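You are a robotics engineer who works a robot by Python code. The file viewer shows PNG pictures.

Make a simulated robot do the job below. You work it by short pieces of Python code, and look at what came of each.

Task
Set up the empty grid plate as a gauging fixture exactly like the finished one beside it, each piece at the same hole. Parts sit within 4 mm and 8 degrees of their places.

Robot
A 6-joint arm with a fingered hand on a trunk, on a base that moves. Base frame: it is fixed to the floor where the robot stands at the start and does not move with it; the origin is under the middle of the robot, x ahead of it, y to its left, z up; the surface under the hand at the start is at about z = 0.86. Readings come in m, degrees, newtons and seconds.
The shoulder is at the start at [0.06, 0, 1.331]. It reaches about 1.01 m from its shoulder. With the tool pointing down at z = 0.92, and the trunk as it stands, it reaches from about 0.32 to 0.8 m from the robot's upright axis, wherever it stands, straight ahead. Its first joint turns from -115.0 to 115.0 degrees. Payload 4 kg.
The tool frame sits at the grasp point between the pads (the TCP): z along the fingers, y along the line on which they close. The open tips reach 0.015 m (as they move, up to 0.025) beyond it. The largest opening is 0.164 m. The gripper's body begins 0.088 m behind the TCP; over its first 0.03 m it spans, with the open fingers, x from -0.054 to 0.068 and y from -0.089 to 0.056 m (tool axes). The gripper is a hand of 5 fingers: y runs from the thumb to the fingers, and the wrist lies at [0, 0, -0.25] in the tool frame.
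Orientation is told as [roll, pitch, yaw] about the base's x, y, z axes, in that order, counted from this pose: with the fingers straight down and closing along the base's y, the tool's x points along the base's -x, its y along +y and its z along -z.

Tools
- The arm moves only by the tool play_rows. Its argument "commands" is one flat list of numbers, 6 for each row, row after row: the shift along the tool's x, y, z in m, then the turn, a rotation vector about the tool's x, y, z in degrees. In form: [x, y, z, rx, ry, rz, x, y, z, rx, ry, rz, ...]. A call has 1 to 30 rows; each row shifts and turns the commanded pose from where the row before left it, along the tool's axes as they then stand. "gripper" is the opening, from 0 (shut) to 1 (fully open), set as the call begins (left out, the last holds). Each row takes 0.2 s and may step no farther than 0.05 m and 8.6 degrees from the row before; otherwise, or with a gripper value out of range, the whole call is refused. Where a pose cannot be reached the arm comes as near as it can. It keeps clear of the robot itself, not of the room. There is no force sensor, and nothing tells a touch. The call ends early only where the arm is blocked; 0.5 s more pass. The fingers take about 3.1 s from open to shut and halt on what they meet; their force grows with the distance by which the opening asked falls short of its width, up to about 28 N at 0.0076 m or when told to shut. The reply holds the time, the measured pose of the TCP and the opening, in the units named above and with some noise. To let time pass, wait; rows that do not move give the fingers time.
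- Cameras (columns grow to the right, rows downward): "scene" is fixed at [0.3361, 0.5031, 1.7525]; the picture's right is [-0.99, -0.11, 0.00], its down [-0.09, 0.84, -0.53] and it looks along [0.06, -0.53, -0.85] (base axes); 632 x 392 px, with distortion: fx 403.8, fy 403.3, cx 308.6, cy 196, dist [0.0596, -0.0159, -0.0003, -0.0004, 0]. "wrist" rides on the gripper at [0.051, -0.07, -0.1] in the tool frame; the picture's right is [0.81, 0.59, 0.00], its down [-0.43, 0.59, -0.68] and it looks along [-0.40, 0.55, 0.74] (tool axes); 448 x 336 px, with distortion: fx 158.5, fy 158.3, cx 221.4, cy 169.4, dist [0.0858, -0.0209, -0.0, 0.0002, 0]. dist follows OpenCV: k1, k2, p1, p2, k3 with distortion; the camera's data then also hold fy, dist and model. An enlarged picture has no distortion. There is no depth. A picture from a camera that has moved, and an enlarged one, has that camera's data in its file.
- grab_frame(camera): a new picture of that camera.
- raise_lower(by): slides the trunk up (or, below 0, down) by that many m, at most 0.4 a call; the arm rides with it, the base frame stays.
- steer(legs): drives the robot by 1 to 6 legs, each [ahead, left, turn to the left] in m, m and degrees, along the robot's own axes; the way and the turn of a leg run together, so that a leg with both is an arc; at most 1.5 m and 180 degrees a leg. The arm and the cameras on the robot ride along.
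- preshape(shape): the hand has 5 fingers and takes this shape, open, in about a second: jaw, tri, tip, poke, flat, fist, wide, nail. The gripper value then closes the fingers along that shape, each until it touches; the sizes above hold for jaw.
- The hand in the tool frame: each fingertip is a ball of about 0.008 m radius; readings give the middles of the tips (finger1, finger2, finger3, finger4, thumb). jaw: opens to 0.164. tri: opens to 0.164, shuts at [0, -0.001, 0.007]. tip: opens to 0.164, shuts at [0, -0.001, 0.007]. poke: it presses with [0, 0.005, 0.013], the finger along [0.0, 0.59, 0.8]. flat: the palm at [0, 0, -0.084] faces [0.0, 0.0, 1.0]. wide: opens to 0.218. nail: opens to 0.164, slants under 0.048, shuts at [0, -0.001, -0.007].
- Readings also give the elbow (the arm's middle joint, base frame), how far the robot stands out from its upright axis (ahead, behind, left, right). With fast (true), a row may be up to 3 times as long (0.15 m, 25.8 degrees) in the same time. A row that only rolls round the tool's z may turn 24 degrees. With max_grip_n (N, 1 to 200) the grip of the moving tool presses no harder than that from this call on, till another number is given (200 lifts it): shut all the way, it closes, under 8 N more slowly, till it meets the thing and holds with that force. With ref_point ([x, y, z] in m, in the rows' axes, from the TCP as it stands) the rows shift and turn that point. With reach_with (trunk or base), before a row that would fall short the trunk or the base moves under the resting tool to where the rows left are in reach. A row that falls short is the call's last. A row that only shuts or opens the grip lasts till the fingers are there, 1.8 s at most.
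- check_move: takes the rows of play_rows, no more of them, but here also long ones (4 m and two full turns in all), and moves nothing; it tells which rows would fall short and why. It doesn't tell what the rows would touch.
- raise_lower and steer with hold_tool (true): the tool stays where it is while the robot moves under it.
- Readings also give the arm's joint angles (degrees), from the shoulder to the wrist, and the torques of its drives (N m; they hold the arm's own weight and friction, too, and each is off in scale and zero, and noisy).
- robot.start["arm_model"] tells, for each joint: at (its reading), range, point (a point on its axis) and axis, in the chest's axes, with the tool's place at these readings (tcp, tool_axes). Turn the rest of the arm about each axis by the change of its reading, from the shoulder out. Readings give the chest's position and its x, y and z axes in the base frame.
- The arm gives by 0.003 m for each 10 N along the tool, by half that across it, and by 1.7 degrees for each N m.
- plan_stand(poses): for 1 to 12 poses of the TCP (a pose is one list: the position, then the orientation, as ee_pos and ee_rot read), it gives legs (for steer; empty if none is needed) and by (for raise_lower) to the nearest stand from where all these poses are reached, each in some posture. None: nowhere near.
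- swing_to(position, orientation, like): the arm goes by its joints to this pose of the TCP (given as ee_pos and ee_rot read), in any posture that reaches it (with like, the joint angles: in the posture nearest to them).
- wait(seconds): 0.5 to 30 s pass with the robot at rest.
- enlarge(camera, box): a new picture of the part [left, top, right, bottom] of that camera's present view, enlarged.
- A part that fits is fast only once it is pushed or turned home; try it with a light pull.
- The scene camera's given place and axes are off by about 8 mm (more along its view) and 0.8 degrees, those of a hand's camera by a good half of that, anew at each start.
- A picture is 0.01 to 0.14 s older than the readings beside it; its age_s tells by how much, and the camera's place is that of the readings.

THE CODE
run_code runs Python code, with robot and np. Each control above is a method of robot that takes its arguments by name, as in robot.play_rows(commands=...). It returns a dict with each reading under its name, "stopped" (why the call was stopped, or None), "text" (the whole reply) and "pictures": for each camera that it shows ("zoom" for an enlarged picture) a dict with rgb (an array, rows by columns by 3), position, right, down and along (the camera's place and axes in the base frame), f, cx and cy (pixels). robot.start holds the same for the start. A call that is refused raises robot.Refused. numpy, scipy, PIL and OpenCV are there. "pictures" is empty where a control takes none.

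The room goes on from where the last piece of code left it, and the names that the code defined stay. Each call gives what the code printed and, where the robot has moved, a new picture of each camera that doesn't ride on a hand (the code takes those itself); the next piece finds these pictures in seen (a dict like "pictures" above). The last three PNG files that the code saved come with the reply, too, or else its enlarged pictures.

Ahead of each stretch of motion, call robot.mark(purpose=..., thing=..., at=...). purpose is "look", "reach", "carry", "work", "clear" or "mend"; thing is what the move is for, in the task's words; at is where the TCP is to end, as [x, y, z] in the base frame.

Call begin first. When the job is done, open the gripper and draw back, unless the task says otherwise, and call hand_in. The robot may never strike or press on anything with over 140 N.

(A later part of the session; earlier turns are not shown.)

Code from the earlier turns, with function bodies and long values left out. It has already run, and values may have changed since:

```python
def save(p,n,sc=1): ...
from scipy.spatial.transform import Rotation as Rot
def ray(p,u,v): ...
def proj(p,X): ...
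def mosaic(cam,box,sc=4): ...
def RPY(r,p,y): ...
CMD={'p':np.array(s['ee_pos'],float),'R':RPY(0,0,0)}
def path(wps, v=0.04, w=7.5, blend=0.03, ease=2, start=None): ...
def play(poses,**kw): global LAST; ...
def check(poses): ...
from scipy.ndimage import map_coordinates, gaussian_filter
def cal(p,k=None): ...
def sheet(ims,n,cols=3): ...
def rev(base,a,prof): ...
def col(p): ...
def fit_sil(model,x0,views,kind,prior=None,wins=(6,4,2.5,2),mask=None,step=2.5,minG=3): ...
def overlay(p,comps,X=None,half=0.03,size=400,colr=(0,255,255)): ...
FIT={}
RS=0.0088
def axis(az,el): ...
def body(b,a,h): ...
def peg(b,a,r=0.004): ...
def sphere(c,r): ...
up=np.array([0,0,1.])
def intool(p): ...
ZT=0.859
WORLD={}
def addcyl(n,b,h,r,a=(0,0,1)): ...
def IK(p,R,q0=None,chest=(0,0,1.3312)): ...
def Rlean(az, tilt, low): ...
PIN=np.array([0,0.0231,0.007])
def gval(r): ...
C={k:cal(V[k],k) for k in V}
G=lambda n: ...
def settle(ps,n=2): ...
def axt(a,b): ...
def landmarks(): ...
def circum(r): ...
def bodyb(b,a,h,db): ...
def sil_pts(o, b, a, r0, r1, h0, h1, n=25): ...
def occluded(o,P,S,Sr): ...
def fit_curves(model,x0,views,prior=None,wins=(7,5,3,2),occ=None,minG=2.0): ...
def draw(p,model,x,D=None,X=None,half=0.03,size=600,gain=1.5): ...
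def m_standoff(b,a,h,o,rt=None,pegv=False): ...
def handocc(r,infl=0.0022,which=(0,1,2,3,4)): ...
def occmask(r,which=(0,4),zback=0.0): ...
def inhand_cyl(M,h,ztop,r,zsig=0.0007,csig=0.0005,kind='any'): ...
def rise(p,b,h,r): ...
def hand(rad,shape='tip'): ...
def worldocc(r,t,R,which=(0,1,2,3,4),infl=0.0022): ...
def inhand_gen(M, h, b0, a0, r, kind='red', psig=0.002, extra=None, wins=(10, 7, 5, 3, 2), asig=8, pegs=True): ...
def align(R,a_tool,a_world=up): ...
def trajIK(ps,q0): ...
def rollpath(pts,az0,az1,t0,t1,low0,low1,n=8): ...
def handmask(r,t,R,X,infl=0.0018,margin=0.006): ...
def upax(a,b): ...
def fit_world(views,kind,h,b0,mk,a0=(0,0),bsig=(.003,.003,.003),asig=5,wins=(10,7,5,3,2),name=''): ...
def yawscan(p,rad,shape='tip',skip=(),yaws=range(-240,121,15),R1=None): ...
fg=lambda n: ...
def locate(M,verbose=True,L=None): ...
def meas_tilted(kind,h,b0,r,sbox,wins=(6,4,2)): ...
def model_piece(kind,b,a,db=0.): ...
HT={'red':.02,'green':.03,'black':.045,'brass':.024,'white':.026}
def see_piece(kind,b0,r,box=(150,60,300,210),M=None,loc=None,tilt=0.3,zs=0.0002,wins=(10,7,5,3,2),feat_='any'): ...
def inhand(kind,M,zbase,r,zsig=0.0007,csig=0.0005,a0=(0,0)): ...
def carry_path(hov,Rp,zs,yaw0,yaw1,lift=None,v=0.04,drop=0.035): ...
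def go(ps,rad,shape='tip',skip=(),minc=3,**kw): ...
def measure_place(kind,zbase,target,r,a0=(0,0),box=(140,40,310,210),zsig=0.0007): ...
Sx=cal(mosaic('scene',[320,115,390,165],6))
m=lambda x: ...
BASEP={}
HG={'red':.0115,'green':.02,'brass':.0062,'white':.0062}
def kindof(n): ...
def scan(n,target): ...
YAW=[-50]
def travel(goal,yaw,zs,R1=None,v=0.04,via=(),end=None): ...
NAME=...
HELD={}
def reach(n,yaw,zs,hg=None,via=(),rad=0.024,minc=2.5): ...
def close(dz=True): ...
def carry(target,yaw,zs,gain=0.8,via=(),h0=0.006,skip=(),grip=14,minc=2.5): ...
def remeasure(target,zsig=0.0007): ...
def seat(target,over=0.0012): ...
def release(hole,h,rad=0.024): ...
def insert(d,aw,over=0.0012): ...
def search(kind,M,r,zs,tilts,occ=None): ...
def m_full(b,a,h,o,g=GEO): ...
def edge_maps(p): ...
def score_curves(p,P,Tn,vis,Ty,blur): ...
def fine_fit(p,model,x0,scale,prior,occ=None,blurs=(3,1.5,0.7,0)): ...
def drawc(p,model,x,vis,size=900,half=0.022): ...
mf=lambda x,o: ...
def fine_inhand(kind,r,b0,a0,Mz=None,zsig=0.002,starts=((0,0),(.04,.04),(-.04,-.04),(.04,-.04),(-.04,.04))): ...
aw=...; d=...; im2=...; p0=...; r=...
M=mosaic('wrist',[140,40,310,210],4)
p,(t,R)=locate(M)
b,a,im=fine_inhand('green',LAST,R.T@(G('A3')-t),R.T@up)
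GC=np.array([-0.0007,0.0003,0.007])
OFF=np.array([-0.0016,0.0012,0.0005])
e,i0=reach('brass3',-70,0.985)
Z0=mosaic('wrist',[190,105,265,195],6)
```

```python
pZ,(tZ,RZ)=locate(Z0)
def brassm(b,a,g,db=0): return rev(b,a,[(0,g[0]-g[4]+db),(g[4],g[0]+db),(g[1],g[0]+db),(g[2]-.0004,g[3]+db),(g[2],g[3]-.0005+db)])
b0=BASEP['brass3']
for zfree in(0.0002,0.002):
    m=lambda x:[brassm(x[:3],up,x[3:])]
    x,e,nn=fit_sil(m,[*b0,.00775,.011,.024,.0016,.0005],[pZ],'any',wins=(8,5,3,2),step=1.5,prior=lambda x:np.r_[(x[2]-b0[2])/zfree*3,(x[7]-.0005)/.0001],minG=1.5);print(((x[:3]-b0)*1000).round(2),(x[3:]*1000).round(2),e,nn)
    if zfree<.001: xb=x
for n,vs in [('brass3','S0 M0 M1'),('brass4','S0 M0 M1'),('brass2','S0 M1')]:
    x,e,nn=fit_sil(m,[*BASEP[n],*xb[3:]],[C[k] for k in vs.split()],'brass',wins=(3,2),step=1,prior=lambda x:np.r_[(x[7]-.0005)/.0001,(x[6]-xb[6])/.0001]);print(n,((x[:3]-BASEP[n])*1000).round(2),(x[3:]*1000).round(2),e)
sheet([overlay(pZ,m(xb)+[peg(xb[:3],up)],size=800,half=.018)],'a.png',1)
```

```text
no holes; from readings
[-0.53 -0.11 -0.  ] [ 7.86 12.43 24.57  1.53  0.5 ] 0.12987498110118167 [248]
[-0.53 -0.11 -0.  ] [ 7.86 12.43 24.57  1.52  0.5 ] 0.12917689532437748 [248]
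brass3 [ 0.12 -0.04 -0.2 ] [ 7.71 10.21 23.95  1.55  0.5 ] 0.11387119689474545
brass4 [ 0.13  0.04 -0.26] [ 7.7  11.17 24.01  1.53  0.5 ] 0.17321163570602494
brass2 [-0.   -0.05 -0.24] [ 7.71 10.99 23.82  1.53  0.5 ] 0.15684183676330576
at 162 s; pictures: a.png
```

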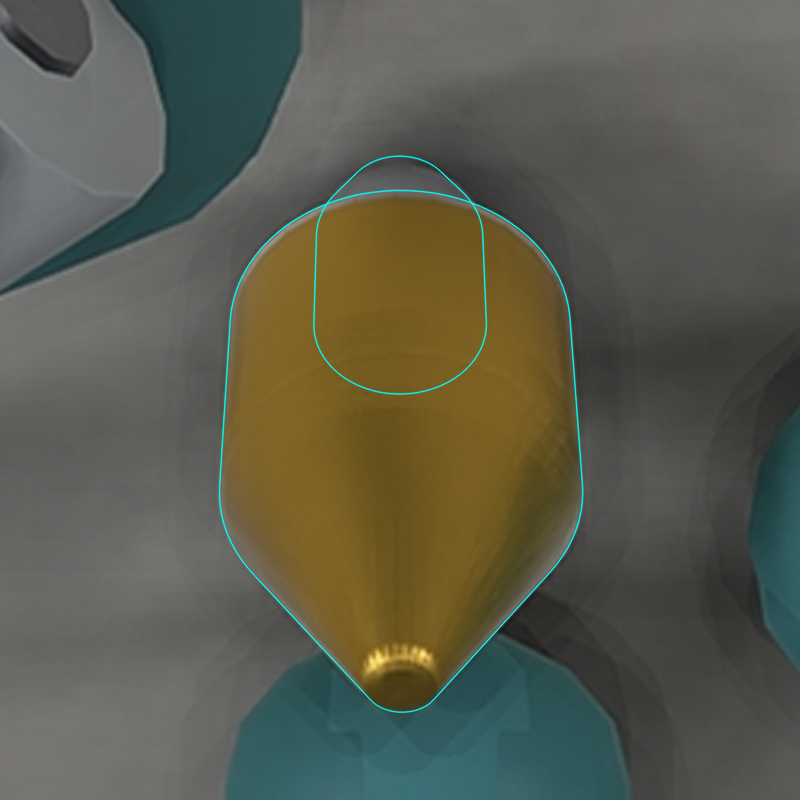

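```python
GB=[.00783,.0123,.0244,.00153,.0005];GW=[.00783,.011,.0192,.0068]
def model_piece(kind,b,a,db=0.):
    if kind in('red','green','black'): return [bodyb(b,a,HT[kind],db)]
    if kind=='brass': return [brassm(b,a,GB,db)]
    if kind=='white': return [rev(b,a,[(0,GW[0]-.0005+db),(.0005,GW[0]+db),(GW[1]-.0005,GW[0]+db),(GW[1],GW[0]-.0005+db)]),sphere(b+a*GW[2],GW[3]+db)]
HG.update(brass=.007)
def thumbmask(M,r):
    # thumb's outline from the picture: teal, white or dark pixels inside the modelled thumb region
    S,Sr=handocc(r,0.0032,which=(4,));S2,Sr2=handocc(r,0.0004,which=(4,))
    def inside(p,E,S,Sr):
        d=np.array([ray(p,u,v)[1] for u,v in E]);w_=S-p['position'];t=d@w_.T;return ((w_**2).sum(1)[None]-t**2<Sr[None]**2).any(1)
    def mk(p,E):
        if len(E)==0: return np.zeros(0,bool)
        c=col(p);teal=np.zeros(len(E),bool)
        for dx,dy in((0,0),(4,0),(-4,0),(0,4),(0,-4),(-3,-3),(-3,3)):
            v=np.stack([map_coordinates(c[...,i],[E[:,1]+dy,E[:,0]+dx],order=1,mode='nearest') for i in range(3)],-1)
            teal|=(v[:,2]>1.35*v[:,0]+3)&(v[:,1]>1.35*v[:,0]+3)
        return ~(inside(p,E,S2,Sr2)|(inside(p,E,S,Sr)&teal))
    return mk
def pin_inhand(kind,r,b0,a0,Mz=None,zsig=0.0006,csig=0.0008):
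    Mz=Mz or mosaic('wrist',[190,105,265,195],6);p=intool(Mz);cc=circum(r);mk=thumbmask(Mz,r)
    m=lambda x:model_piece(kind,x[:3],axt(x[3],x[4]),x[5])
    def attips(x): a=axt(x[3],x[4]);return x[:3]+a*(0.007-x[2])/a[2]
    pr=lambda x:np.r_[(x[2]-b0[2])/zsig,x[3:5]/np.radians(5),(attips(x)[:2]-cc[:2]-[-.0005,0])/csig,x[5]/0.0001]
    t0=np.array([np.arctan(-a0[0]/a0[2]),np.arctan(-a0[1]/a0[2])]);out=[]
    for c0,tt in[(b0[:2],t0)]+[(cc[:2]+[-.0005,0],t0+s_) for s_ in((0,0),(.07,-.07),(-.07,.07),(.07,.07),(-.07,-.07))]:
        try: x,e,nn=fit_sil(m,[*c0,b0[2],*tt,0],[p],'any',mask=mk,wins=(12,8,5,3,2),step=2,prior=pr,minG=1.2);out.append((sum(nn)/(1+2*e),x,e,nn))
        except Exception as ex: pass
    out.sort(key=lambda o:-o[0]);_,x,e,nn=out[0];a=axt(x[3],x[4])
    print('pin tips',[((o[1][:3]-axt(o[1][3],o[1][4])*.01)*1000).round(1).tolist() for o in out[:3]],'base',(x[:3]*1000).round(2),'tilt',np.degrees(x[3:5]).round(2),'at tips',(attips(x)[:2]*1000).round(1),'circ',(cc*1000).round(1),round(e,2),nn)
    im=overlay(p,m(x)+[peg(x[:3],a)],size=700,half=0.02);return x[:3],a,(np.clip(im/255.*1.5,0,1)**0.85*255).astype(np.uint8)
def inhand2(r,zsig=None):
    k=HELD['k']
    if k in('brass','white'): b,a,im=pin_inhand(k,r,HELD['b'],HELD['a'],zsig=zsig or 0.0006)
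    else:
        ray_=HELD['b']-intool({'rgb':0,'f':1})['position'];ray_/=ray_[2]
        b,a,im=fine_inhand(k,r,HELD['b']-ray_*0.0006,HELD['a'],zsig=zsig or 0.002);b=b+ray_*0.0006
    HELD.update(b=b,a=a);return im
def centre(n,r,hg):
    k=kindof(n);Mz=mosaic('wrist',[190,105,265,195],6);M=mosaic('wrist',[140,40,310,210],4);p,(t,R)=locate(M,verbose=False);pz=dict(Mz);pz.update({q:p[q] for q in('position','right','down','along')})
    b0=BASEP[n];mk=handmask(r,t,R,b0+[0,0,HT[k]/2]);m=lambda x:model_piece(k,x[:3],up,x[3]);out=[]
    for s_ in((0,0),(.0015,0),(-.0015,0),(0,.0015),(0,-.0015)):
        try: x,e,nn=fit_sil(m,[*(b0+[*s_,0]),0],[pz],'any' if k in('brass','white','black') else k,mask=mk,wins=(14,9,5,3,2),step=2,prior=lambda x:np.r_[(x[:3]-b0)/np.array([.003,.003,.0002]),x[3]/0.0001],minG=1.2);out.append((sum(nn)/(1+2*e),x,e,nn))
        except Exception as ex: pass
    _,x,e_,nn=max(out,key=lambda o:o[0]);b=x[:3];e=b+up*hg-(t+R@GC)
    print(k,'seen at',((b-b0)*1000).round(2),round(e_,2),nn,'to centre',(e*1000).round(2),'TCP-cmd',((t-CMD['p'])*1000).round(1))
    HELD.update(n=n,k=k,hg=hg,e=e,b=R.T@(b-t),a=R.T@up);im=overlay(pz,m(x),size=700,half=0.025);return e,(np.clip(im/255.*1.5,0,1)**0.85*255).astype(np.uint8)
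def close():
    e=HELD['e'].copy();e[2]=e[2] if abs(e[2])>0.0005 else 0
    HELD['b']=HELD['b']-CMD['R'].T@e
    p0=CMD['p']+e+np.sign(e)*[1,1,0]*np.minimum(np.abs(e)*0.25,0.0003)
    if np.linalg.norm(e)>0.0018: play([(p0,CMD['R'])]*1)
    r=play([(p0,CMD['R'])]*4,gripper=0,max_grip_n=7);print(r['fingertips'])
    WORLD.pop(HELD['n'],None);cc=circum(r);HELD['b'][:2]=(HELD['b'][:2]+cc[:2]+[-.0005,0])/2
    return inhand2(r)
e,i0=centre('brass3',LAST,HG['brass'])
if np.hypot(*e[:2])<0.004: i1=close();sheet([i0,i1],'a.png',2)
```

```text
no holes; from readings
brass seen at [-0.88 -0.01  0.54] 0.14 [188] to centre [-1.33 -0.78  1.6 ] TCP-cmd [-1.1  2.   0.2]
t 162.6 pos [0.5546, 0.1592, 0.8852] rot [-0.3, -0.1, -69.9] err mm [-0.4  0.3  1.7] gap 0.032 stopped None j [-17.9, 57.2, 0.0, 98.7, -0.2, 24.2, -2.1]
t 164.5 pos [0.5544, 0.1594, 0.8851] rot [-0.3, -0.1, -69.9] err mm [-0.6  0.5  1.6] gap 0.014 stopped None j [-17.9, 57.2, 0.0, 98.7, -0.2, 24.2, -2.1]
[[0.0983, -0.0332, 0.0008], [0.0086, 0.0099, 0.0057], [-0.01, 0.0108, 0.006], [-0.1014, -0.033, -0.001], [0.0005, -0.0137, 0.0063]]
pin tips [[-0.8, -0.1, 23.4], [-1.0, 0.2, 23.9], [-1.0, 0.2, 23.9]] base [-0.9  -0.6  13.44] tilt [-0.85 -3.02] at tips [-1.  -0.9] circ [-1.2  0.1 13.9] 0.09 [152]
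at 164 s; pictures: scene, a.png
```

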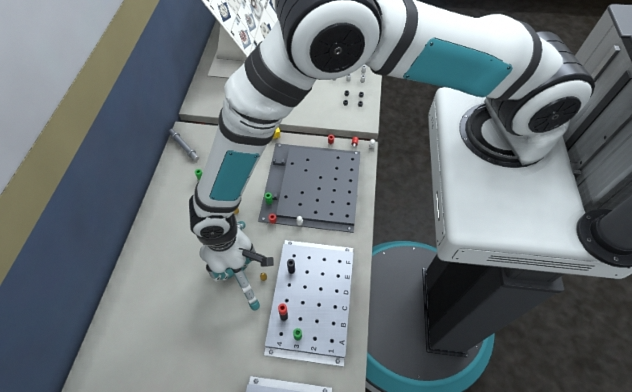

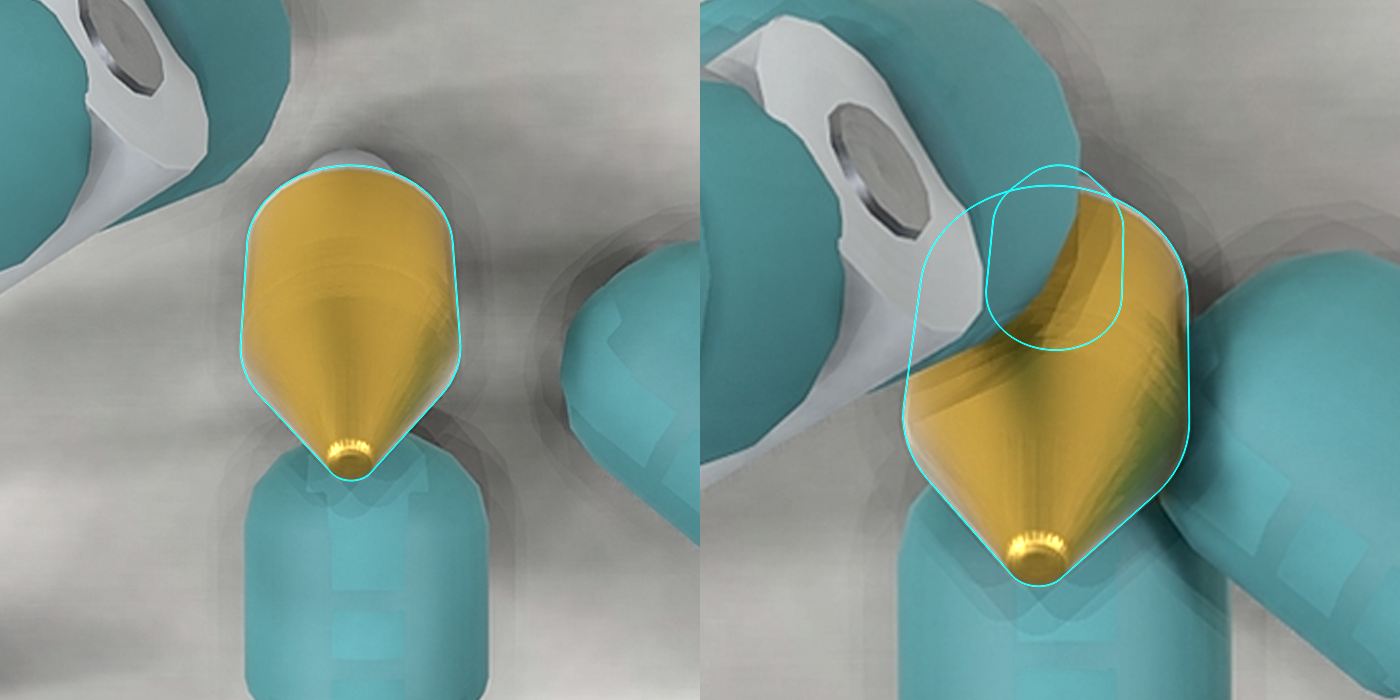

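```python
def remeasure(target,zsig=None):
    M=mosaic('wrist',[140,40,310,210],4);p,(t,R)=locate(M);im=inhand2(LAST,zsig)
    d=t+R@(HELD['b']-HELD['a']*.01)-target;aw=R@HELD['a'];print('axis',aw.round(3),'peg tip - target',(d*1000).round(2))
    HELD.update(d=d,aw=aw,view=(M,p,t,R));return d,im
def carry(target,yaw,zs,gain=0.9,via=(),h0=0.006,skip=(),minc=2.5):
    a=HELD['a']*[gain,gain,1];a/=np.linalg.norm(a)
    Rp=align(RPY(0,0,yaw),a);tip=HELD['b']-HELD['a']*.01;hov=target+[0,0,h0]-Rp@tip
    ps=travel(hov-OFF,yaw,zs,R1=Rp,via=via)
    robot.mark(purpose='carry',thing=NAME[HELD['k']],at=[float(v) for v in hov-[0,0,h0+.01]])
    r=go(ps,0.015,'tip',skip=['table','rflange']+list(skip),minc=minc);YAW[0]=yaw;print(r['fingertips'])
    return remeasure(target)
def trim(target,hz=0.002):
    # over the hole, straight, just above its mouth
    d,aw=HELD['d'],HELD['aw'];R0_=CMD['R'];tip=HELD['b']-HELD['a']*.01;R1=R0_
    if np.degrees(np.arccos(aw[2]))>2.0: R1=Rot.from_rotvec(np.cross(aw,up)*0.85).as_matrix()@R0_
    p0=CMD['p']+R0_@tip-R1@tip-d*[1,1,0]-[0,0,max(0,d[2]-hz)]
    play([((p0+CMD['p'])/2*[0,0,1]+p0*[1,1,0],R1),(p0,R1),(p0,R1)]);return remeasure(target)
def lower(target,depth):
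    d=HELD['d'];inh=d[2]<-0.003
    p0=CMD['p']-(0 if inh else 1)*d*[1,1,0];H_=d[2]+depth
    zs=([] if inh else [0.0005])+list(np.linspace(0,H_,int(np.ceil(H_/0.003))+1)[1:])+[H_]
    r=play([(p0-[0,0,z],CMD['R']) for z in zs]);print(r['fingertips'],r['joint torques']);return remeasure(target,zsig=0.002)
def setin(target,tol=0.0009,over=0.0005):
    ims=[]
    for k in range(2):
        if np.hypot(*HELD['d'][:2])>tol or np.degrees(np.arccos(HELD['aw'][2]))>2.8 or HELD['d'][2]>0.0075:
            d,im=trim(target);ims.append(im)
        else: break
    if np.hypot(*HELD['d'][:2])>0.0014: print('NOT ALIGNED');return False,ims
    robot.mark(purpose='work',thing=NAME[HELD['k']],at=[float(v) for v in CMD['p']-[0,0,HELD['d'][2]+.01]])
    d,im=lower(target,0.005);ims.append(im)
    if d[2]>-0.003: print('NOT IN');return False,ims
    d,im=lower(target,0.01+over);ims.append(im)
    return bool(d[2]<-0.0078),ims
TA3=G('A3')+[0.0001,-0.0003,.03]
d,i0=carry(TA3,-45,0.995,skip=['A3'])
sheet([i0],'a.png',1);save(HELD['view'][0],'b.png')
```

```text
rows 17 min clearance (25.0, 'B4', 'f4', 15) joint margin 30.2
t 168.1 pos [0.3892, 0.2955, 0.934] rot [-2.9, -0.9, -44.8] err mm [-1.3 -0.1 -0.2] gap 0.0141 stopped None j [-42.4, 45.3, 0.0, 114.8, -2.6, 22.7, -0.3]
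[[0.0891, -0.0295, 0.005], [0.0081, 0.0111, 0.0067], [-0.0083, 0.0118, 0.0062], [-0.0884, -0.0289, 0.0052], [0.0005, -0.0137, 0.0063]]
holes ['A1', 'A2', 'B2', 'B3', 'C2', 'C3'] rms 0.06 e [0.15 0.9  0.57] [ 0.   -0.02 -0.01] | TCP-cmd [-2.12  1.44  0.03] [-0.24  0.08  0.19]
pin tips [[-1.0, 0.4, 23.7], [-0.9, 0.3, 23.6], [-0.7, -0.1, 23.3]] base [-1.1  -0.07 13.67] tilt [-0.72 -2.7 ] at tips [-1.2 -0.4] circ [-0.6  0.2 13.9] 0.14 [142]
axis [0.001 0.005 1.   ] peg tip - target [-0.06  0.32  5.29]
at 168 s; pictures: scene, a.png, b.png
```

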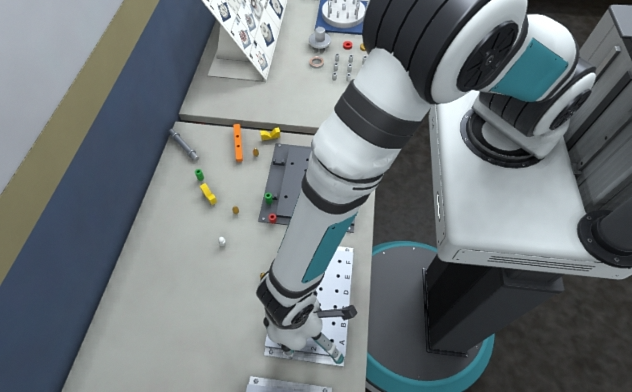

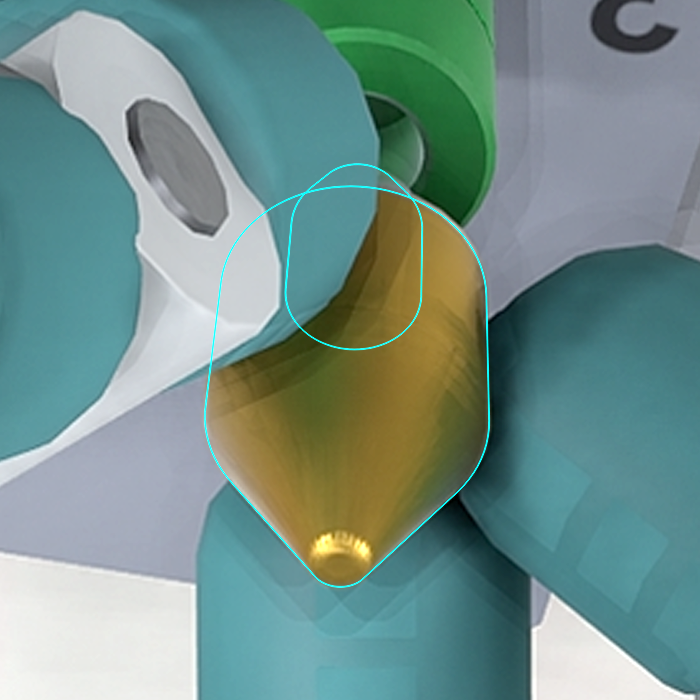

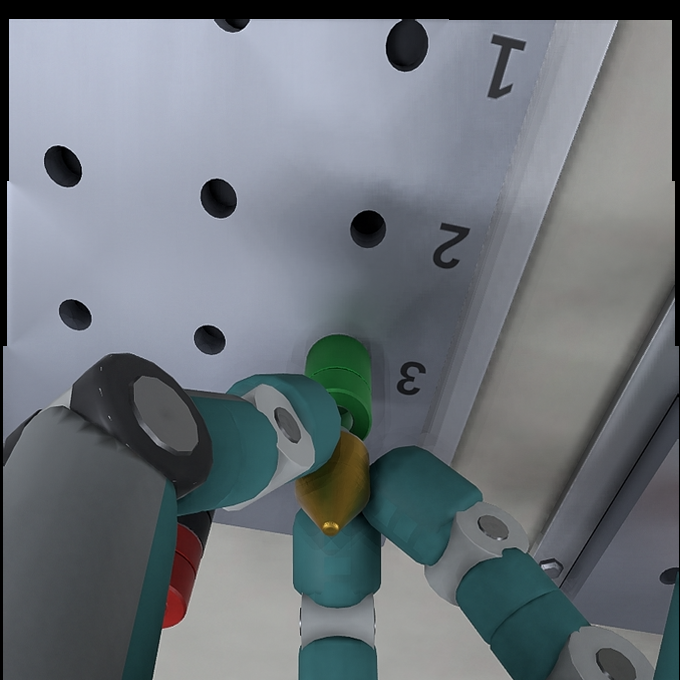

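```python
ok,ims=setin(TA3);print(ok);sheet(ims,'a.png',len(ims))
```

```text
t 169.5 pos [0.3889, 0.2967, 0.9246] rot [-2.9, -0.9, -44.8] err mm [-1.7  1.4  0.7] gap 0.0136 stopped None j [-42.5, 46.8, 0.0, 114.3, -2.7, 21.7, -0.2]
[[0.0891, -0.0295, 0.005], [0.0069, 0.0107, 0.0073], [-0.0083, 0.0118, 0.0062], [-0.0884, -0.0289, 0.0052], [0.0005, -0.0137, 0.0063]] [-0.62, -20.99, 0.26, -4.71, -0.04, 0.09, -0.13]
holes ['A1', 'A2', 'B2', 'B3', 'C2', 'C3'] rms 0.04 e [-0.04  1.18  1.23] [ 0.01 -0.04 -0.03] | TCP-cmd [-2.66  1.82  0.09] [-0.2   0.08  0.19]
pin tips [[-1.2, -0.4, 23.6], [-1.3, -0.3, 23.6], [-1.4, -0.3, 24.0]] base [-1.18 -0.5  13.61] tilt [ 0.35 -0.82] at tips [-1.1 -0.6] circ [-1.5 -0.1 13.7] 0.14 [132]
axis [0.011 0.041 0.999] peg tip - target [-0.89 -0.34 -4.85]
t 170.2 pos [0.3892, 0.2961, 0.9204] rot [-2.8, -0.9, -44.8] err mm [-1.4  0.8  2.2] gap 0.0135 stopped None j [-42.4, 47.4, 0.0, 113.9, -2.7, 21.3, -0.1]
[[0.0891, -0.0295, 0.005], [0.0069, 0.0107, 0.0073], [-0.0083, 0.0118, 0.0062], [-0.0884, -0.0289, 0.0052], [0.0005, -0.0137, 0.0063]] [-0.47, -19.9, 0.13, -4.31, -0.08, 0.13, -0.06]
holes ['A1', 'A2', 'B2', 'B3', 'C2', 'C3'] rms 0.04 e [ 0.45  1.44 -0.02] [ 0.01 -0.02 -0.1 ] | TCP-cmd [-2.27  1.86  1.66] [-0.15 -0.03  0.19]
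pin tips [[-1.0, -0.3, 23.4], [-1.2, 0.0, 23.9], [-1.1, -0.1, 23.8]] base [-1.1  -0.54 13.4 ] tilt [-0.61 -1.45] at tips [-1.2 -0.7] circ [-1.5 -0.1 13.7] 0.16 [141]
axis [0.013 0.02  1.   ] peg tip - target [-0.57 -0.05 -8.73]
True
at 170 s; pictures: scene, a.png
```

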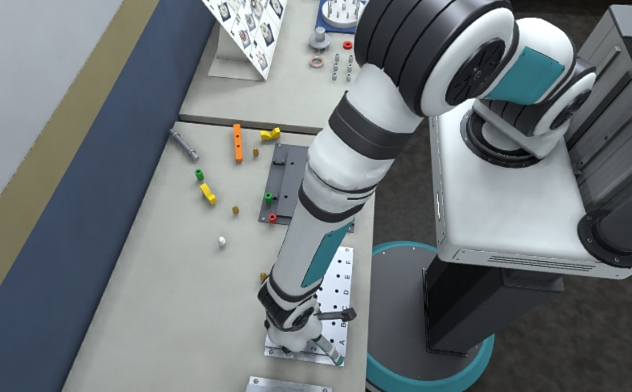

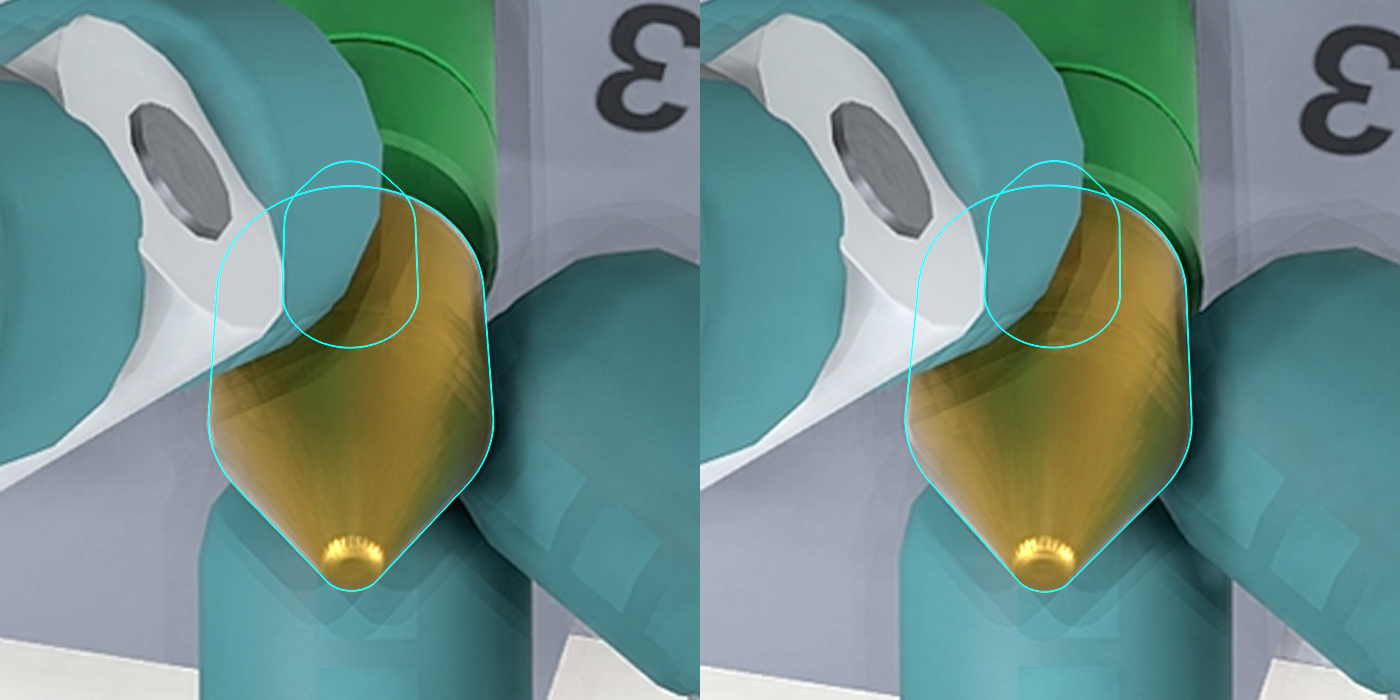

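```python
def verify(kind,target):
    Mz=mosaic('wrist',[190,105,265,195],6);M=mosaic('wrist',[140,40,310,210],4);p,(t,R)=locate(M,verbose=False);pz=dict(Mz);pz.update({q:p[q] for q in('position','right','down','along')})
    mk=handmask(LAST,t,R,target+[0,0,HT[kind]/2]);m=lambda x:model_piece(kind,x[:3],upax(x[3],x[4]),x[5])
    x,e,nn=fit_sil(m,[*target,0,0,0],[pz],'any' if kind in('brass','white','black') else kind,mask=mk,wins=(10,7,5,3,2),step=2,prior=lambda x:np.r_[(x[:3]-target)/np.array([.0003,.0003,.003]),x[3:5]/np.radians(2),x[5]/0.0001],minG=1.2)
    print('VERIFY',kind,'base-target',((x[:3]-target)*1000).round(2),'tilt',np.degrees(x[3:5]).round(1),round(e,2),nn)
    im=overlay(pz,model_piece(kind,target,up),size=700,half=0.025);return x[:3],upax(x[3],x[4]),(np.clip(im/255.*1.5,0,1)**0.85*255).astype(np.uint8)
release('A3',.0545,rad=0.0325)
_,_,i0=verify('brass',TA3)
x=FIT['red_l2'];addcyl('red_l2',x[:3],.02,RS,axis(x[3],0))
Rg=Rlean(x[3],45,90);pp=x[:3]+axis(x[3],0)*0.0115+[0,0,.002];pg=pp-Rg@PIN
hov=pg+[0,0,.022]-[-0.0005,0.0005,0]
p0=CMD['p'];p1=p0+[0,0,.075]
wps=[(p1,CMD['R']),((0.45,0.15,1.01),RPY(0,0,-90)),((0.43,-0.05,1.0),Rlean(x[3],20,90+40)),((0.32,-0.22,0.97),Rlean(x[3],42,90+3)),(hov+[0,0,.03],Rg),(hov,Rg)]
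ps=settle(path(wps,v=0.04,w=8.4,blend=0.02,ease=2),1);check(ps+[(pg,Rg)])
robot.mark(purpose='reach',thing='lying red standoff',at=[float(v) for v in pg])
r=go(ps,0.0325,'tiplight')
M=mosaic('wrist',[100,20,340,230],4);p,(t,R)=locate(M);save(M,'b.png');sheet([i0],'a.png',1)
```

```text
t 172.2 pos [0.389, 0.2959, 0.9185] rot [-2.9, -0.9, -44.9] err mm [-1.6  0.6  0.3] gap 0.0502 stopped None j [-42.4, 47.6, 0.0, 113.9, -2.8, 21.3, -0.1]
[[0.1115, -0.0359, -0.0096], [0.0189, 0.0265, 0.0075], [-0.0193, 0.0263, 0.0064], [-0.1114, -0.0361, -0.0087], [-0.0003, -0.0321, 0.0055]]
VERIFY brass base-target [ 0.04 -0.09  0.02] tilt [1.3 1.1] 0.27 [171]
every row is in reach
fingertips at the last pose, as now bent (base frame): [[0.407, -0.234, 0.925], [0.312, -0.261, 0.868], [0.274, -0.259, 0.87], [0.184, -0.22, 0.924], [0.295, -0.219, 0.911]]
rows 24 min clearance (11.5, 'red_l2', 'f2', 22) joint margin 17.3
t 178.1 pos [0.2946, -0.2448, 0.9143] rot [-44.9, 0.0, 176.6] err mm [-0.6  1.5  1.2] gap 0.0503 stopped None j [61.9, 60.5, 0.0, 103.4, 25.4, 58.9, 9.7]
holes ['r10', 'r11', 'r12', 'r13', 'r20', 'r21', 'r22'] rms 0.08 e [-0.07 -0.77 -1.44] [-0.06  0.05 -0.03] | TCP-cmd [0.03 2.19 1.5 ] [-0.15  0.05 -0.08]
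at 178 s; pictures: scene, b.png, a.png
```

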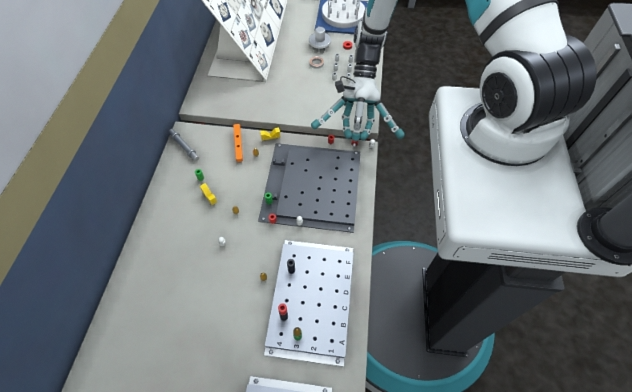

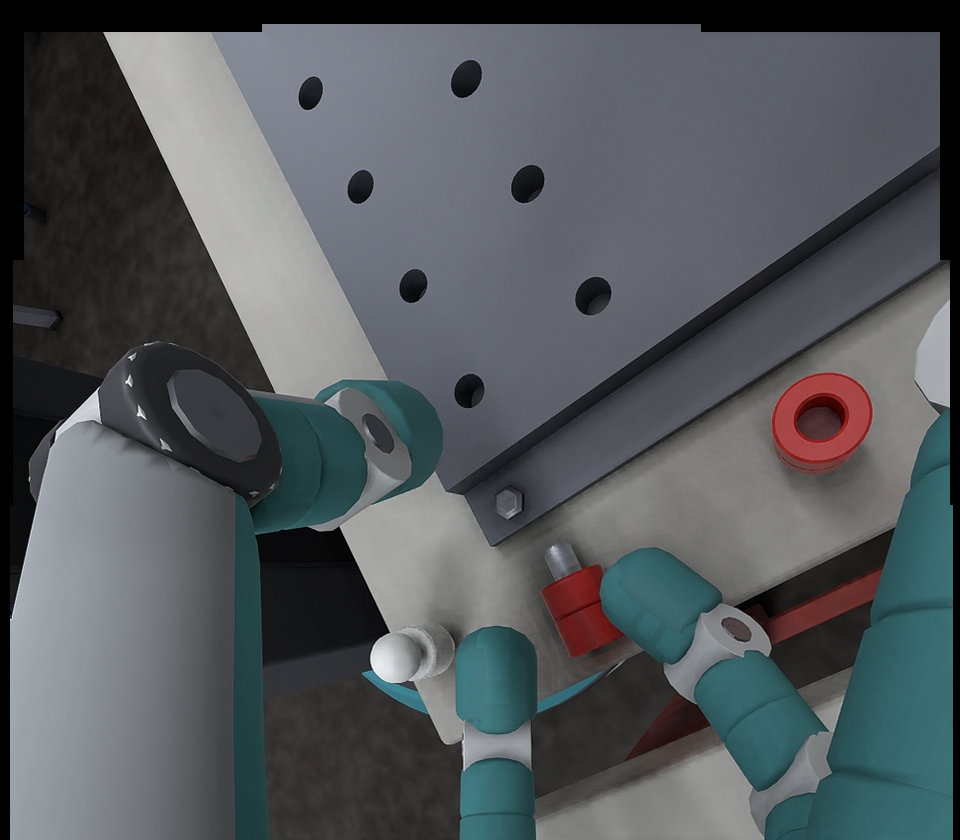

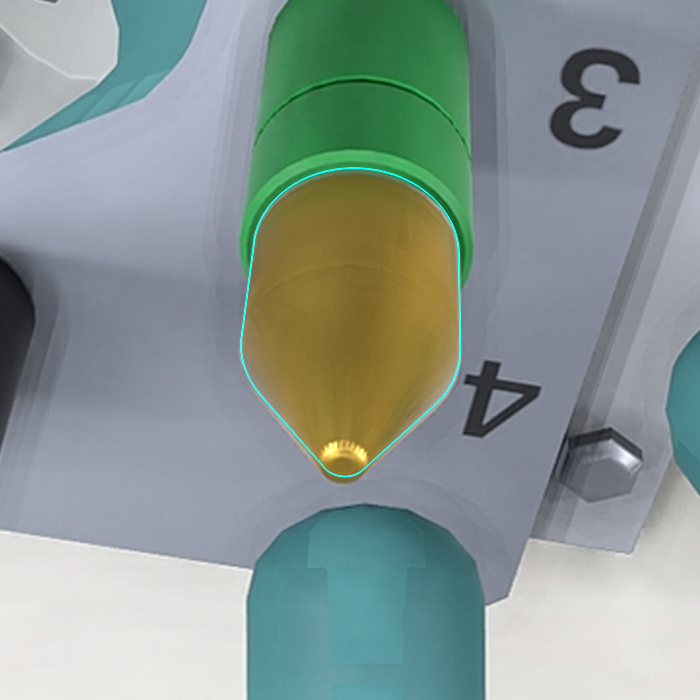

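```python
x=FIT['red_l2'];mk=handmask(r,t,R,x[:3]);pv=p
m=lambda x:[body([x[0],x[1],ZT+RS],axis(x[2],0),.02)]
xx,e,nn=fit_sil(m,[x[0],x[1],x[3]],[pv,Sx,C['M0']],'red',mask=lambda p,E:mk(p,E) if p is pv else np.ones(len(E),bool));print(xx[:2]*1000,np.degrees(xx[2]),e,nn)
x[:2]=xx[:2];x[3]=xx[2]
pp=x[:3]+axis(x[3],0)*0.012+[0,0,.002];pg=pp-Rg@PIN;off=t-CMD['p']+[-.0003,0,-.0003]
r=play([((pg-off)+[0,0,z],Rg) for z in(.020,.016,.011,.006,.002,0,0)]);print(r['joint torques'])
M=mosaic('wrist',[130,40,310,220],4);p,(t,R)=locate(M);e=pg-t;print('to want',e*1000)
i0=overlay(p,m(xx),size=700,half=0.04)
if np.abs(e).max()<0.002:
    p0=CMD['p']+e*[1,1,0]+[0,0,min(0,e[2])]
    r=play([(p0-[0,0,z],CMD['R']) for z in(.0005,.0015,.002,.002)],gripper=gval(0.0195),max_grip_n=7);print(r['fingertips'])
    WORLD.pop('red_l2')
    robot.mark(purpose='carry',thing='red standoff',at=[float(v) for v in G('E4')+[0.01,-0.01,.045]])
    r=play(path([(CMD['p']+[0,0,.03],CMD['R'])],v=0.011,ease=1));print(r['fingertips'])
    M=mosaic('wrist',[170,110,310,220],5)
    a0=np.array([0,.735,-.68]);F=np.array(r['fingertips']);b0=(F[1]+F[2])/2-a0*.0105+[0,.001,.0015]
    (bt,at),i1=inhand_gen(M,.02,b0,a0,r,psig=0.001)
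    sheet([i0,i1],'a.png',2)
else: sheet([i0],'a.png',1)
```

```text
[ 294.8594 -245.7683] -94.22435207620055 0.20953719605131482 [75, 57, 81]
t 179.9 pos [0.2951, -0.2466, 0.8909] rot [-44.9, 0.0, 176.6] err mm [0.2 2.  1. ] gap 0.0503 stopped None j [62.1, 64.2, 0.0, 100.6, 25.4, 58.1, 9.2]
[-1.08, -21.81, 0.45, -3.26, 0.12, 0.65, 0.0]
holes ['r10', 'r11', 'r12', 'r20', 'r21'] rms 0.11 e [ 1.5  -0.02 -0.57] [-0.03  0.01 -0.02] | TCP-cmd [0.03 1.35 1.43] [-0.2   0.03 -0.08]
to want [-0.3043  0.844  -0.2348]
t 181.2 pos [0.2946, -0.247, 0.8899] rot [-44.9, 0.0, 176.6] err mm [0.  0.7 2.2] gap 0.0274 stopped None j [62.1, 64.5, 0.0, 100.6, 25.5, 58.0, 9.1]
[[0.1048, -0.0346, -0.0042], [0.0132, 0.0152, 0.0058], [-0.0131, 0.0128, 0.0048], [-0.1022, -0.034, -0.003], [0.0004, -0.0158, 0.0025]]
t 182.5 pos [0.2942, -0.2469, 0.9203] rot [-44.9, 0.0, 176.6] err mm [-0.4  0.8  2.6] gap 0.0272 stopped None j [62.1, 60.0, 0.0, 103.6, 25.1, 59.3, 9.8]
[[0.0893, -0.0289, 0.005], [0.0132, 0.0152, 0.0058], [-0.0131, 0.0128, 0.0048], [-0.0979, -0.0333, -0.0008], [0.0004, -0.0158, 0.0025]]
base [ 2.56  5.86 12.88] axis [-0.0049  0.738  -0.6748] angle to tool z 47.6 pinch at 11.1 off [-2.5 -0.1 -0.1] bias -0.15 0.44 [50]
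at 182 s; pictures: scene, a.png
```

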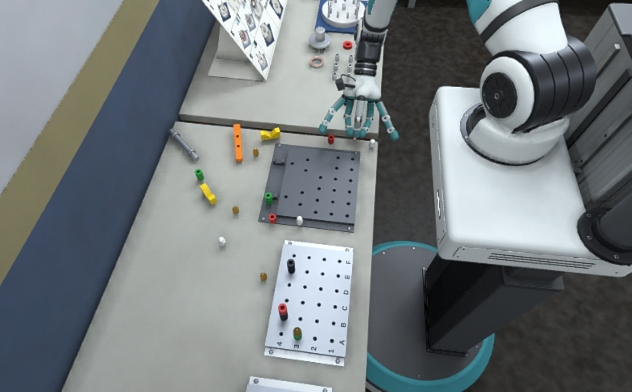

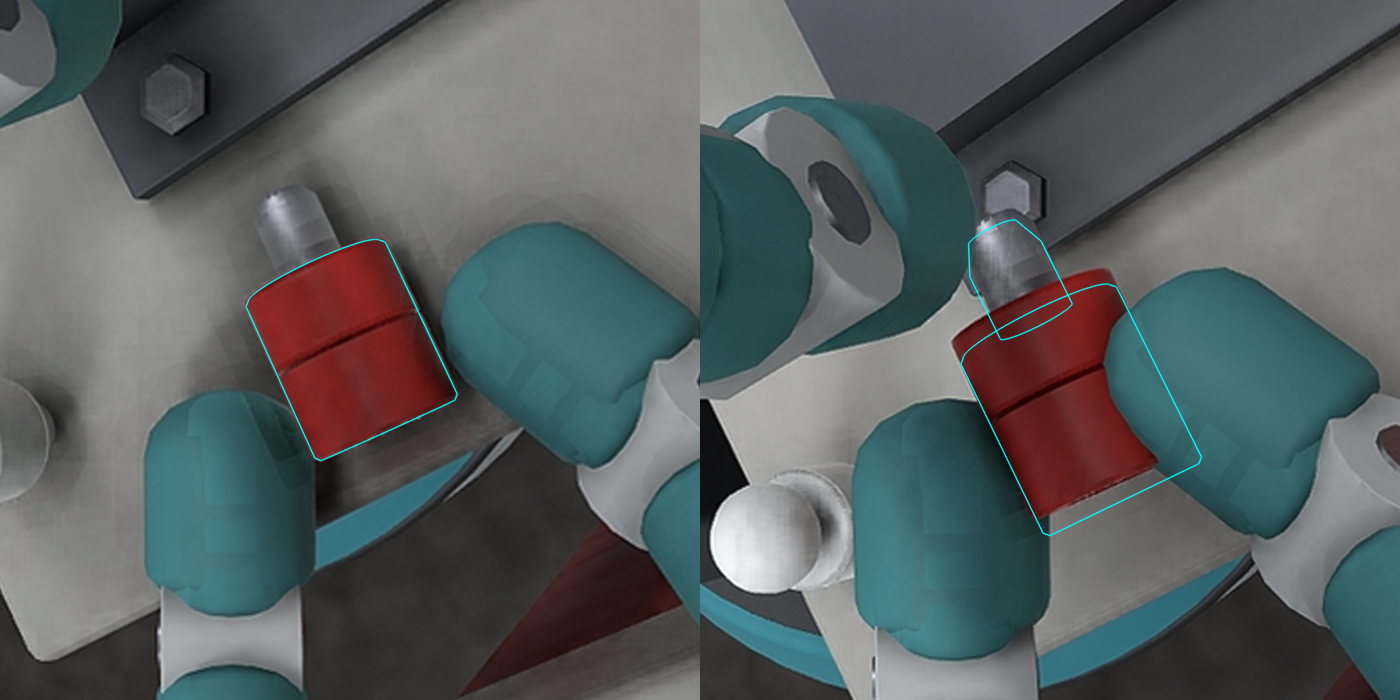

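```python
import inspect
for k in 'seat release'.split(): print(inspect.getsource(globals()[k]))
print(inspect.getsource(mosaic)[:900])
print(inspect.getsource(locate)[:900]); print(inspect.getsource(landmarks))
Mz=mosaic('wrist',[180,95,275,205],6)
Mw=mosaic('wrist',[100,10,350,260],4)
S=cal(mosaic('scene',[0,0,632,392],2))
print(proj(S,CMD['p'][None]))
save(Mz,'a.png');save(Mw,'b.png');save(S,'c.png')
print(LAST['fingertips'],bt,at)
```

```text
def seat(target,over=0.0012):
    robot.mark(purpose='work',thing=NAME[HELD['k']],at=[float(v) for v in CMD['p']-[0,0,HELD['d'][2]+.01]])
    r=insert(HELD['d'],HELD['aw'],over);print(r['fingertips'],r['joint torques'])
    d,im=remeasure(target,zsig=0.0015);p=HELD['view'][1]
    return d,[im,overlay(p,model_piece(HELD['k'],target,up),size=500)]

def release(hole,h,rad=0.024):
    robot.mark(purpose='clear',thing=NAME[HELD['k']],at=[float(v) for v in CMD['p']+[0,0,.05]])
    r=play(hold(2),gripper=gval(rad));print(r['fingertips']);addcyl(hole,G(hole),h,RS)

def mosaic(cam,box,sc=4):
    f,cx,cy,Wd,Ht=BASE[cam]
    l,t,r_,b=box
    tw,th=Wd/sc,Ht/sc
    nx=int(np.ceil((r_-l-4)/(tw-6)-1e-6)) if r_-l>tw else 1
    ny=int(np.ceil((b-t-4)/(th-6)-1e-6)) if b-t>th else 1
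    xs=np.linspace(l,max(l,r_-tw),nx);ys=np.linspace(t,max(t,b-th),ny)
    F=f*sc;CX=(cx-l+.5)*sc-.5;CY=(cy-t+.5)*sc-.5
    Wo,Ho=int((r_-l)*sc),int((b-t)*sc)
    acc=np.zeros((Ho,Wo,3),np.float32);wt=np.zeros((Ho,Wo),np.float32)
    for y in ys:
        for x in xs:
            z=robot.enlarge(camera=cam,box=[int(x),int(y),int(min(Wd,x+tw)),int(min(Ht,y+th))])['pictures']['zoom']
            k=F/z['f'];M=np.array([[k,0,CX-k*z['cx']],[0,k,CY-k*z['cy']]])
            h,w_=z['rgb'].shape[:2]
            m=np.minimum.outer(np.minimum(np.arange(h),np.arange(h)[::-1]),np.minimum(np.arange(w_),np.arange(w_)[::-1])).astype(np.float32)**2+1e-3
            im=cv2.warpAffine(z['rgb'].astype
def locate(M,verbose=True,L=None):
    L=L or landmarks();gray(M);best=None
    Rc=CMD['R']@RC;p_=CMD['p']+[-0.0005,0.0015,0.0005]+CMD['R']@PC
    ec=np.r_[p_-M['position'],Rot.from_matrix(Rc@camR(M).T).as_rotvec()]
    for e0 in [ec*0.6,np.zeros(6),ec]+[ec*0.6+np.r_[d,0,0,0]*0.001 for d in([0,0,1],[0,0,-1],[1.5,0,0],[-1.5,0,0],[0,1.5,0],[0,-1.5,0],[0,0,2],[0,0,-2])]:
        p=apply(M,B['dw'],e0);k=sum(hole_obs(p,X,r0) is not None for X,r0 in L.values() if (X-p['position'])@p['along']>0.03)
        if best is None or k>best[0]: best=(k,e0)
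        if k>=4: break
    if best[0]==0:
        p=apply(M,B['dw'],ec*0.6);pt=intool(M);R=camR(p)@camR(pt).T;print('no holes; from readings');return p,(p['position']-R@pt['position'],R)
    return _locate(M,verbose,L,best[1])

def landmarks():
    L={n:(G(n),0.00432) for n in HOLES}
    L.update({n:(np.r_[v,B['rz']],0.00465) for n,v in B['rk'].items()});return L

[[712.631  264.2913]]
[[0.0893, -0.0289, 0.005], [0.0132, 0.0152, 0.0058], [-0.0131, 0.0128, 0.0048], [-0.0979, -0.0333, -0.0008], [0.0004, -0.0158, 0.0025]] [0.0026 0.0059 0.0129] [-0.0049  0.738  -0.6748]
at 182 s; pictures: a.png, b.png, c.png
```

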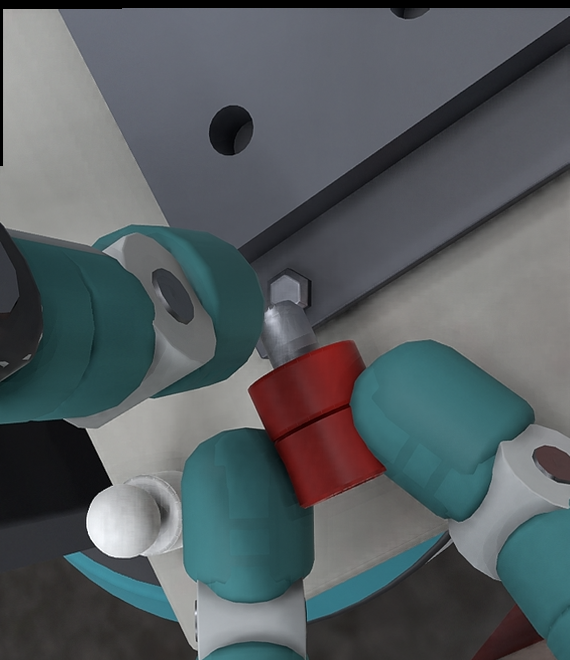

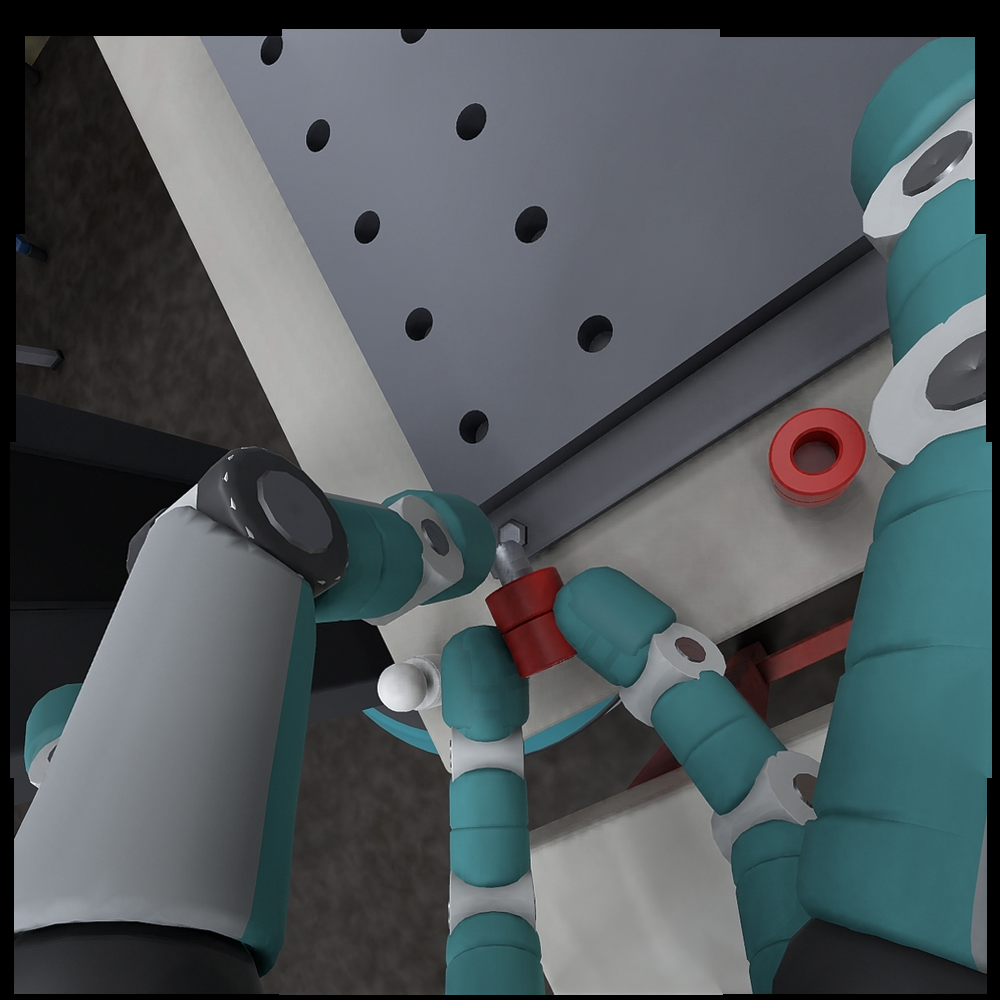

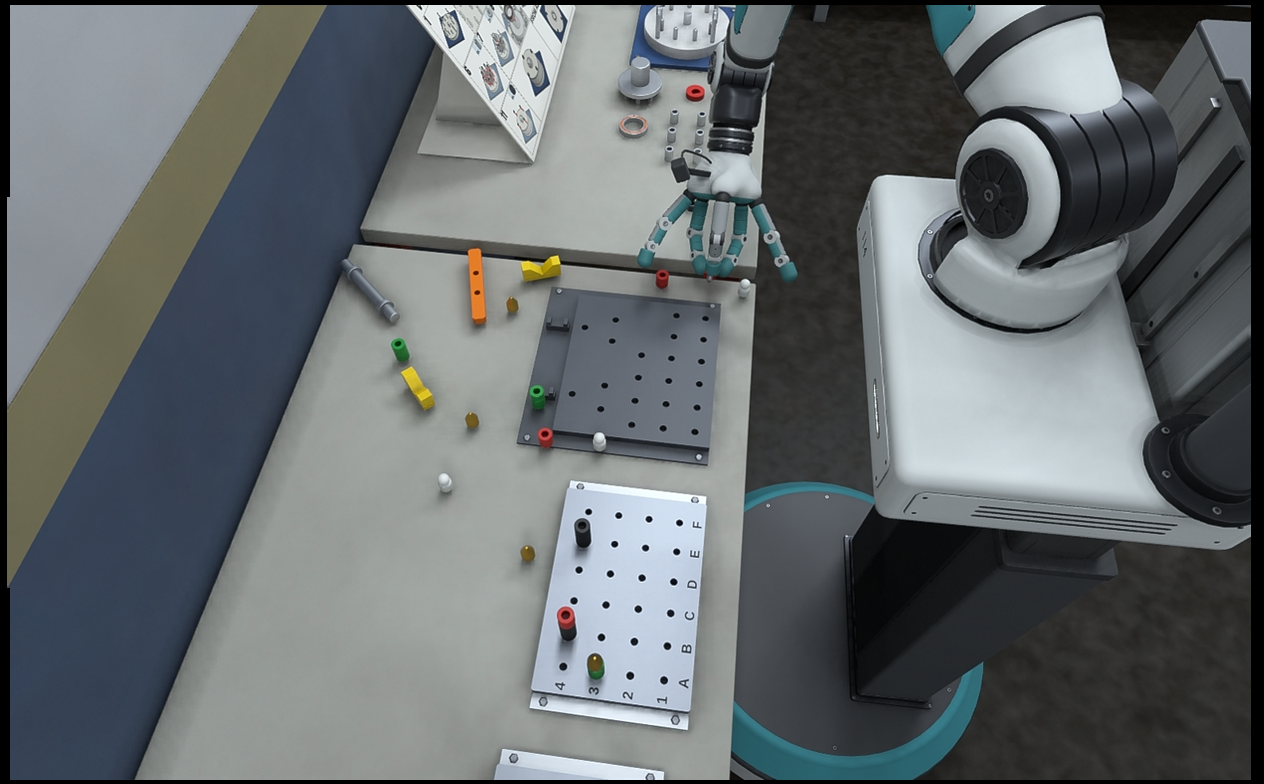

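```python
pT=intool(Mz)
F=np.array(LAST['fingertips']);mid=(F[1]+F[2])/2
# hand-picked corners of the body in the zoom
for name,uv in dict(bl=(248,386),br=(353,341),tl=(304,507),tr=(387,472)).items():
    o,d=ray(pT,*uv);print(name,d)
outs=[]
for dz in(0,0.003,0.006):
  for dy in(-0.002,0,0.002):
    b0=np.array([0.0,0.005+dy+dz*0.6,0.0135+dz]);
    try:
        (b,a),im=inhand_gen(Mz,0.02,b0,at,LAST,psig=0.004,wins=(16,12,8,5,3,2));outs.append((b,a,im))
    except Exception as e: print(e)
```

```text
bl [-0.3709  0.5012  0.7818]
br [-0.2588  0.5329  0.8056]
tl [-0.3786  0.6108  0.6954]
tr [-0.2903  0.6359  0.715 ]
base [ 2.11  5.61 15.46] axis [-0.0304  0.736  -0.6763] angle to tool z 47.4 pinch at 13.1 off [-1.7 -1.3 -1.3] bias -0.02 0.14 [137]
base [ 2.05  5.71 15.59] axis [-0.0291  0.7364 -0.6759] angle to tool z 47.5 pinch at 13.1 off [-1.6 -1.4 -1.4] bias -0.01 0.15 [139]
base [ 2.09  5.67 15.53] axis [-0.03    0.736  -0.6764] angle to tool z 47.4 pinch at 13.1 off [-1.6 -1.3 -1.4] bias -0.02 0.16 [141]
base [ 2.18  5.52 15.33] axis [-0.0324  0.7347 -0.6777] angle to tool z 47.3 pinch at 13.1 off [-1.7 -1.1 -1.2] bias -0.04 0.2 [138]
base [ 2.12  5.59 15.44] axis [-0.0307  0.736  -0.6763] angle to tool z 47.4 pinch at 13.1 off [-1.7 -1.2 -1.3] bias -0.03 0.14 [137]
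base [ 2.05  5.7  15.59] axis [-0.0292  0.7365 -0.6758] angle to tool z 47.5 pinch at 13.1 off [-1.6 -1.4 -1.4] bias -0.02 0.15 [139]
base [ 2.06  5.7  15.58] axis [-0.0295  0.7364 -0.6759] angle to tool z 47.5 pinch at 13.1 off [-1.6 -1.4 -1.4] bias -0.02 0.15 [138]
base [ 2.07  5.7  15.58] axis [-0.0301  0.7364 -0.6759] angle to tool z 47.5 pinch at 13.1 off [-1.6 -1.4 -1.4] bias -0.01 0.17 [141]
base [ 2.07  5.69 15.57] axis [-0.0301  0.7363 -0.676 ] angle to tool z 47.4 pinch at 13.1 off [-1.6 -1.4 -1.4] bias -0.01 0.17 [141]
at 182 s; pictures: none, as the robot has not moved
```

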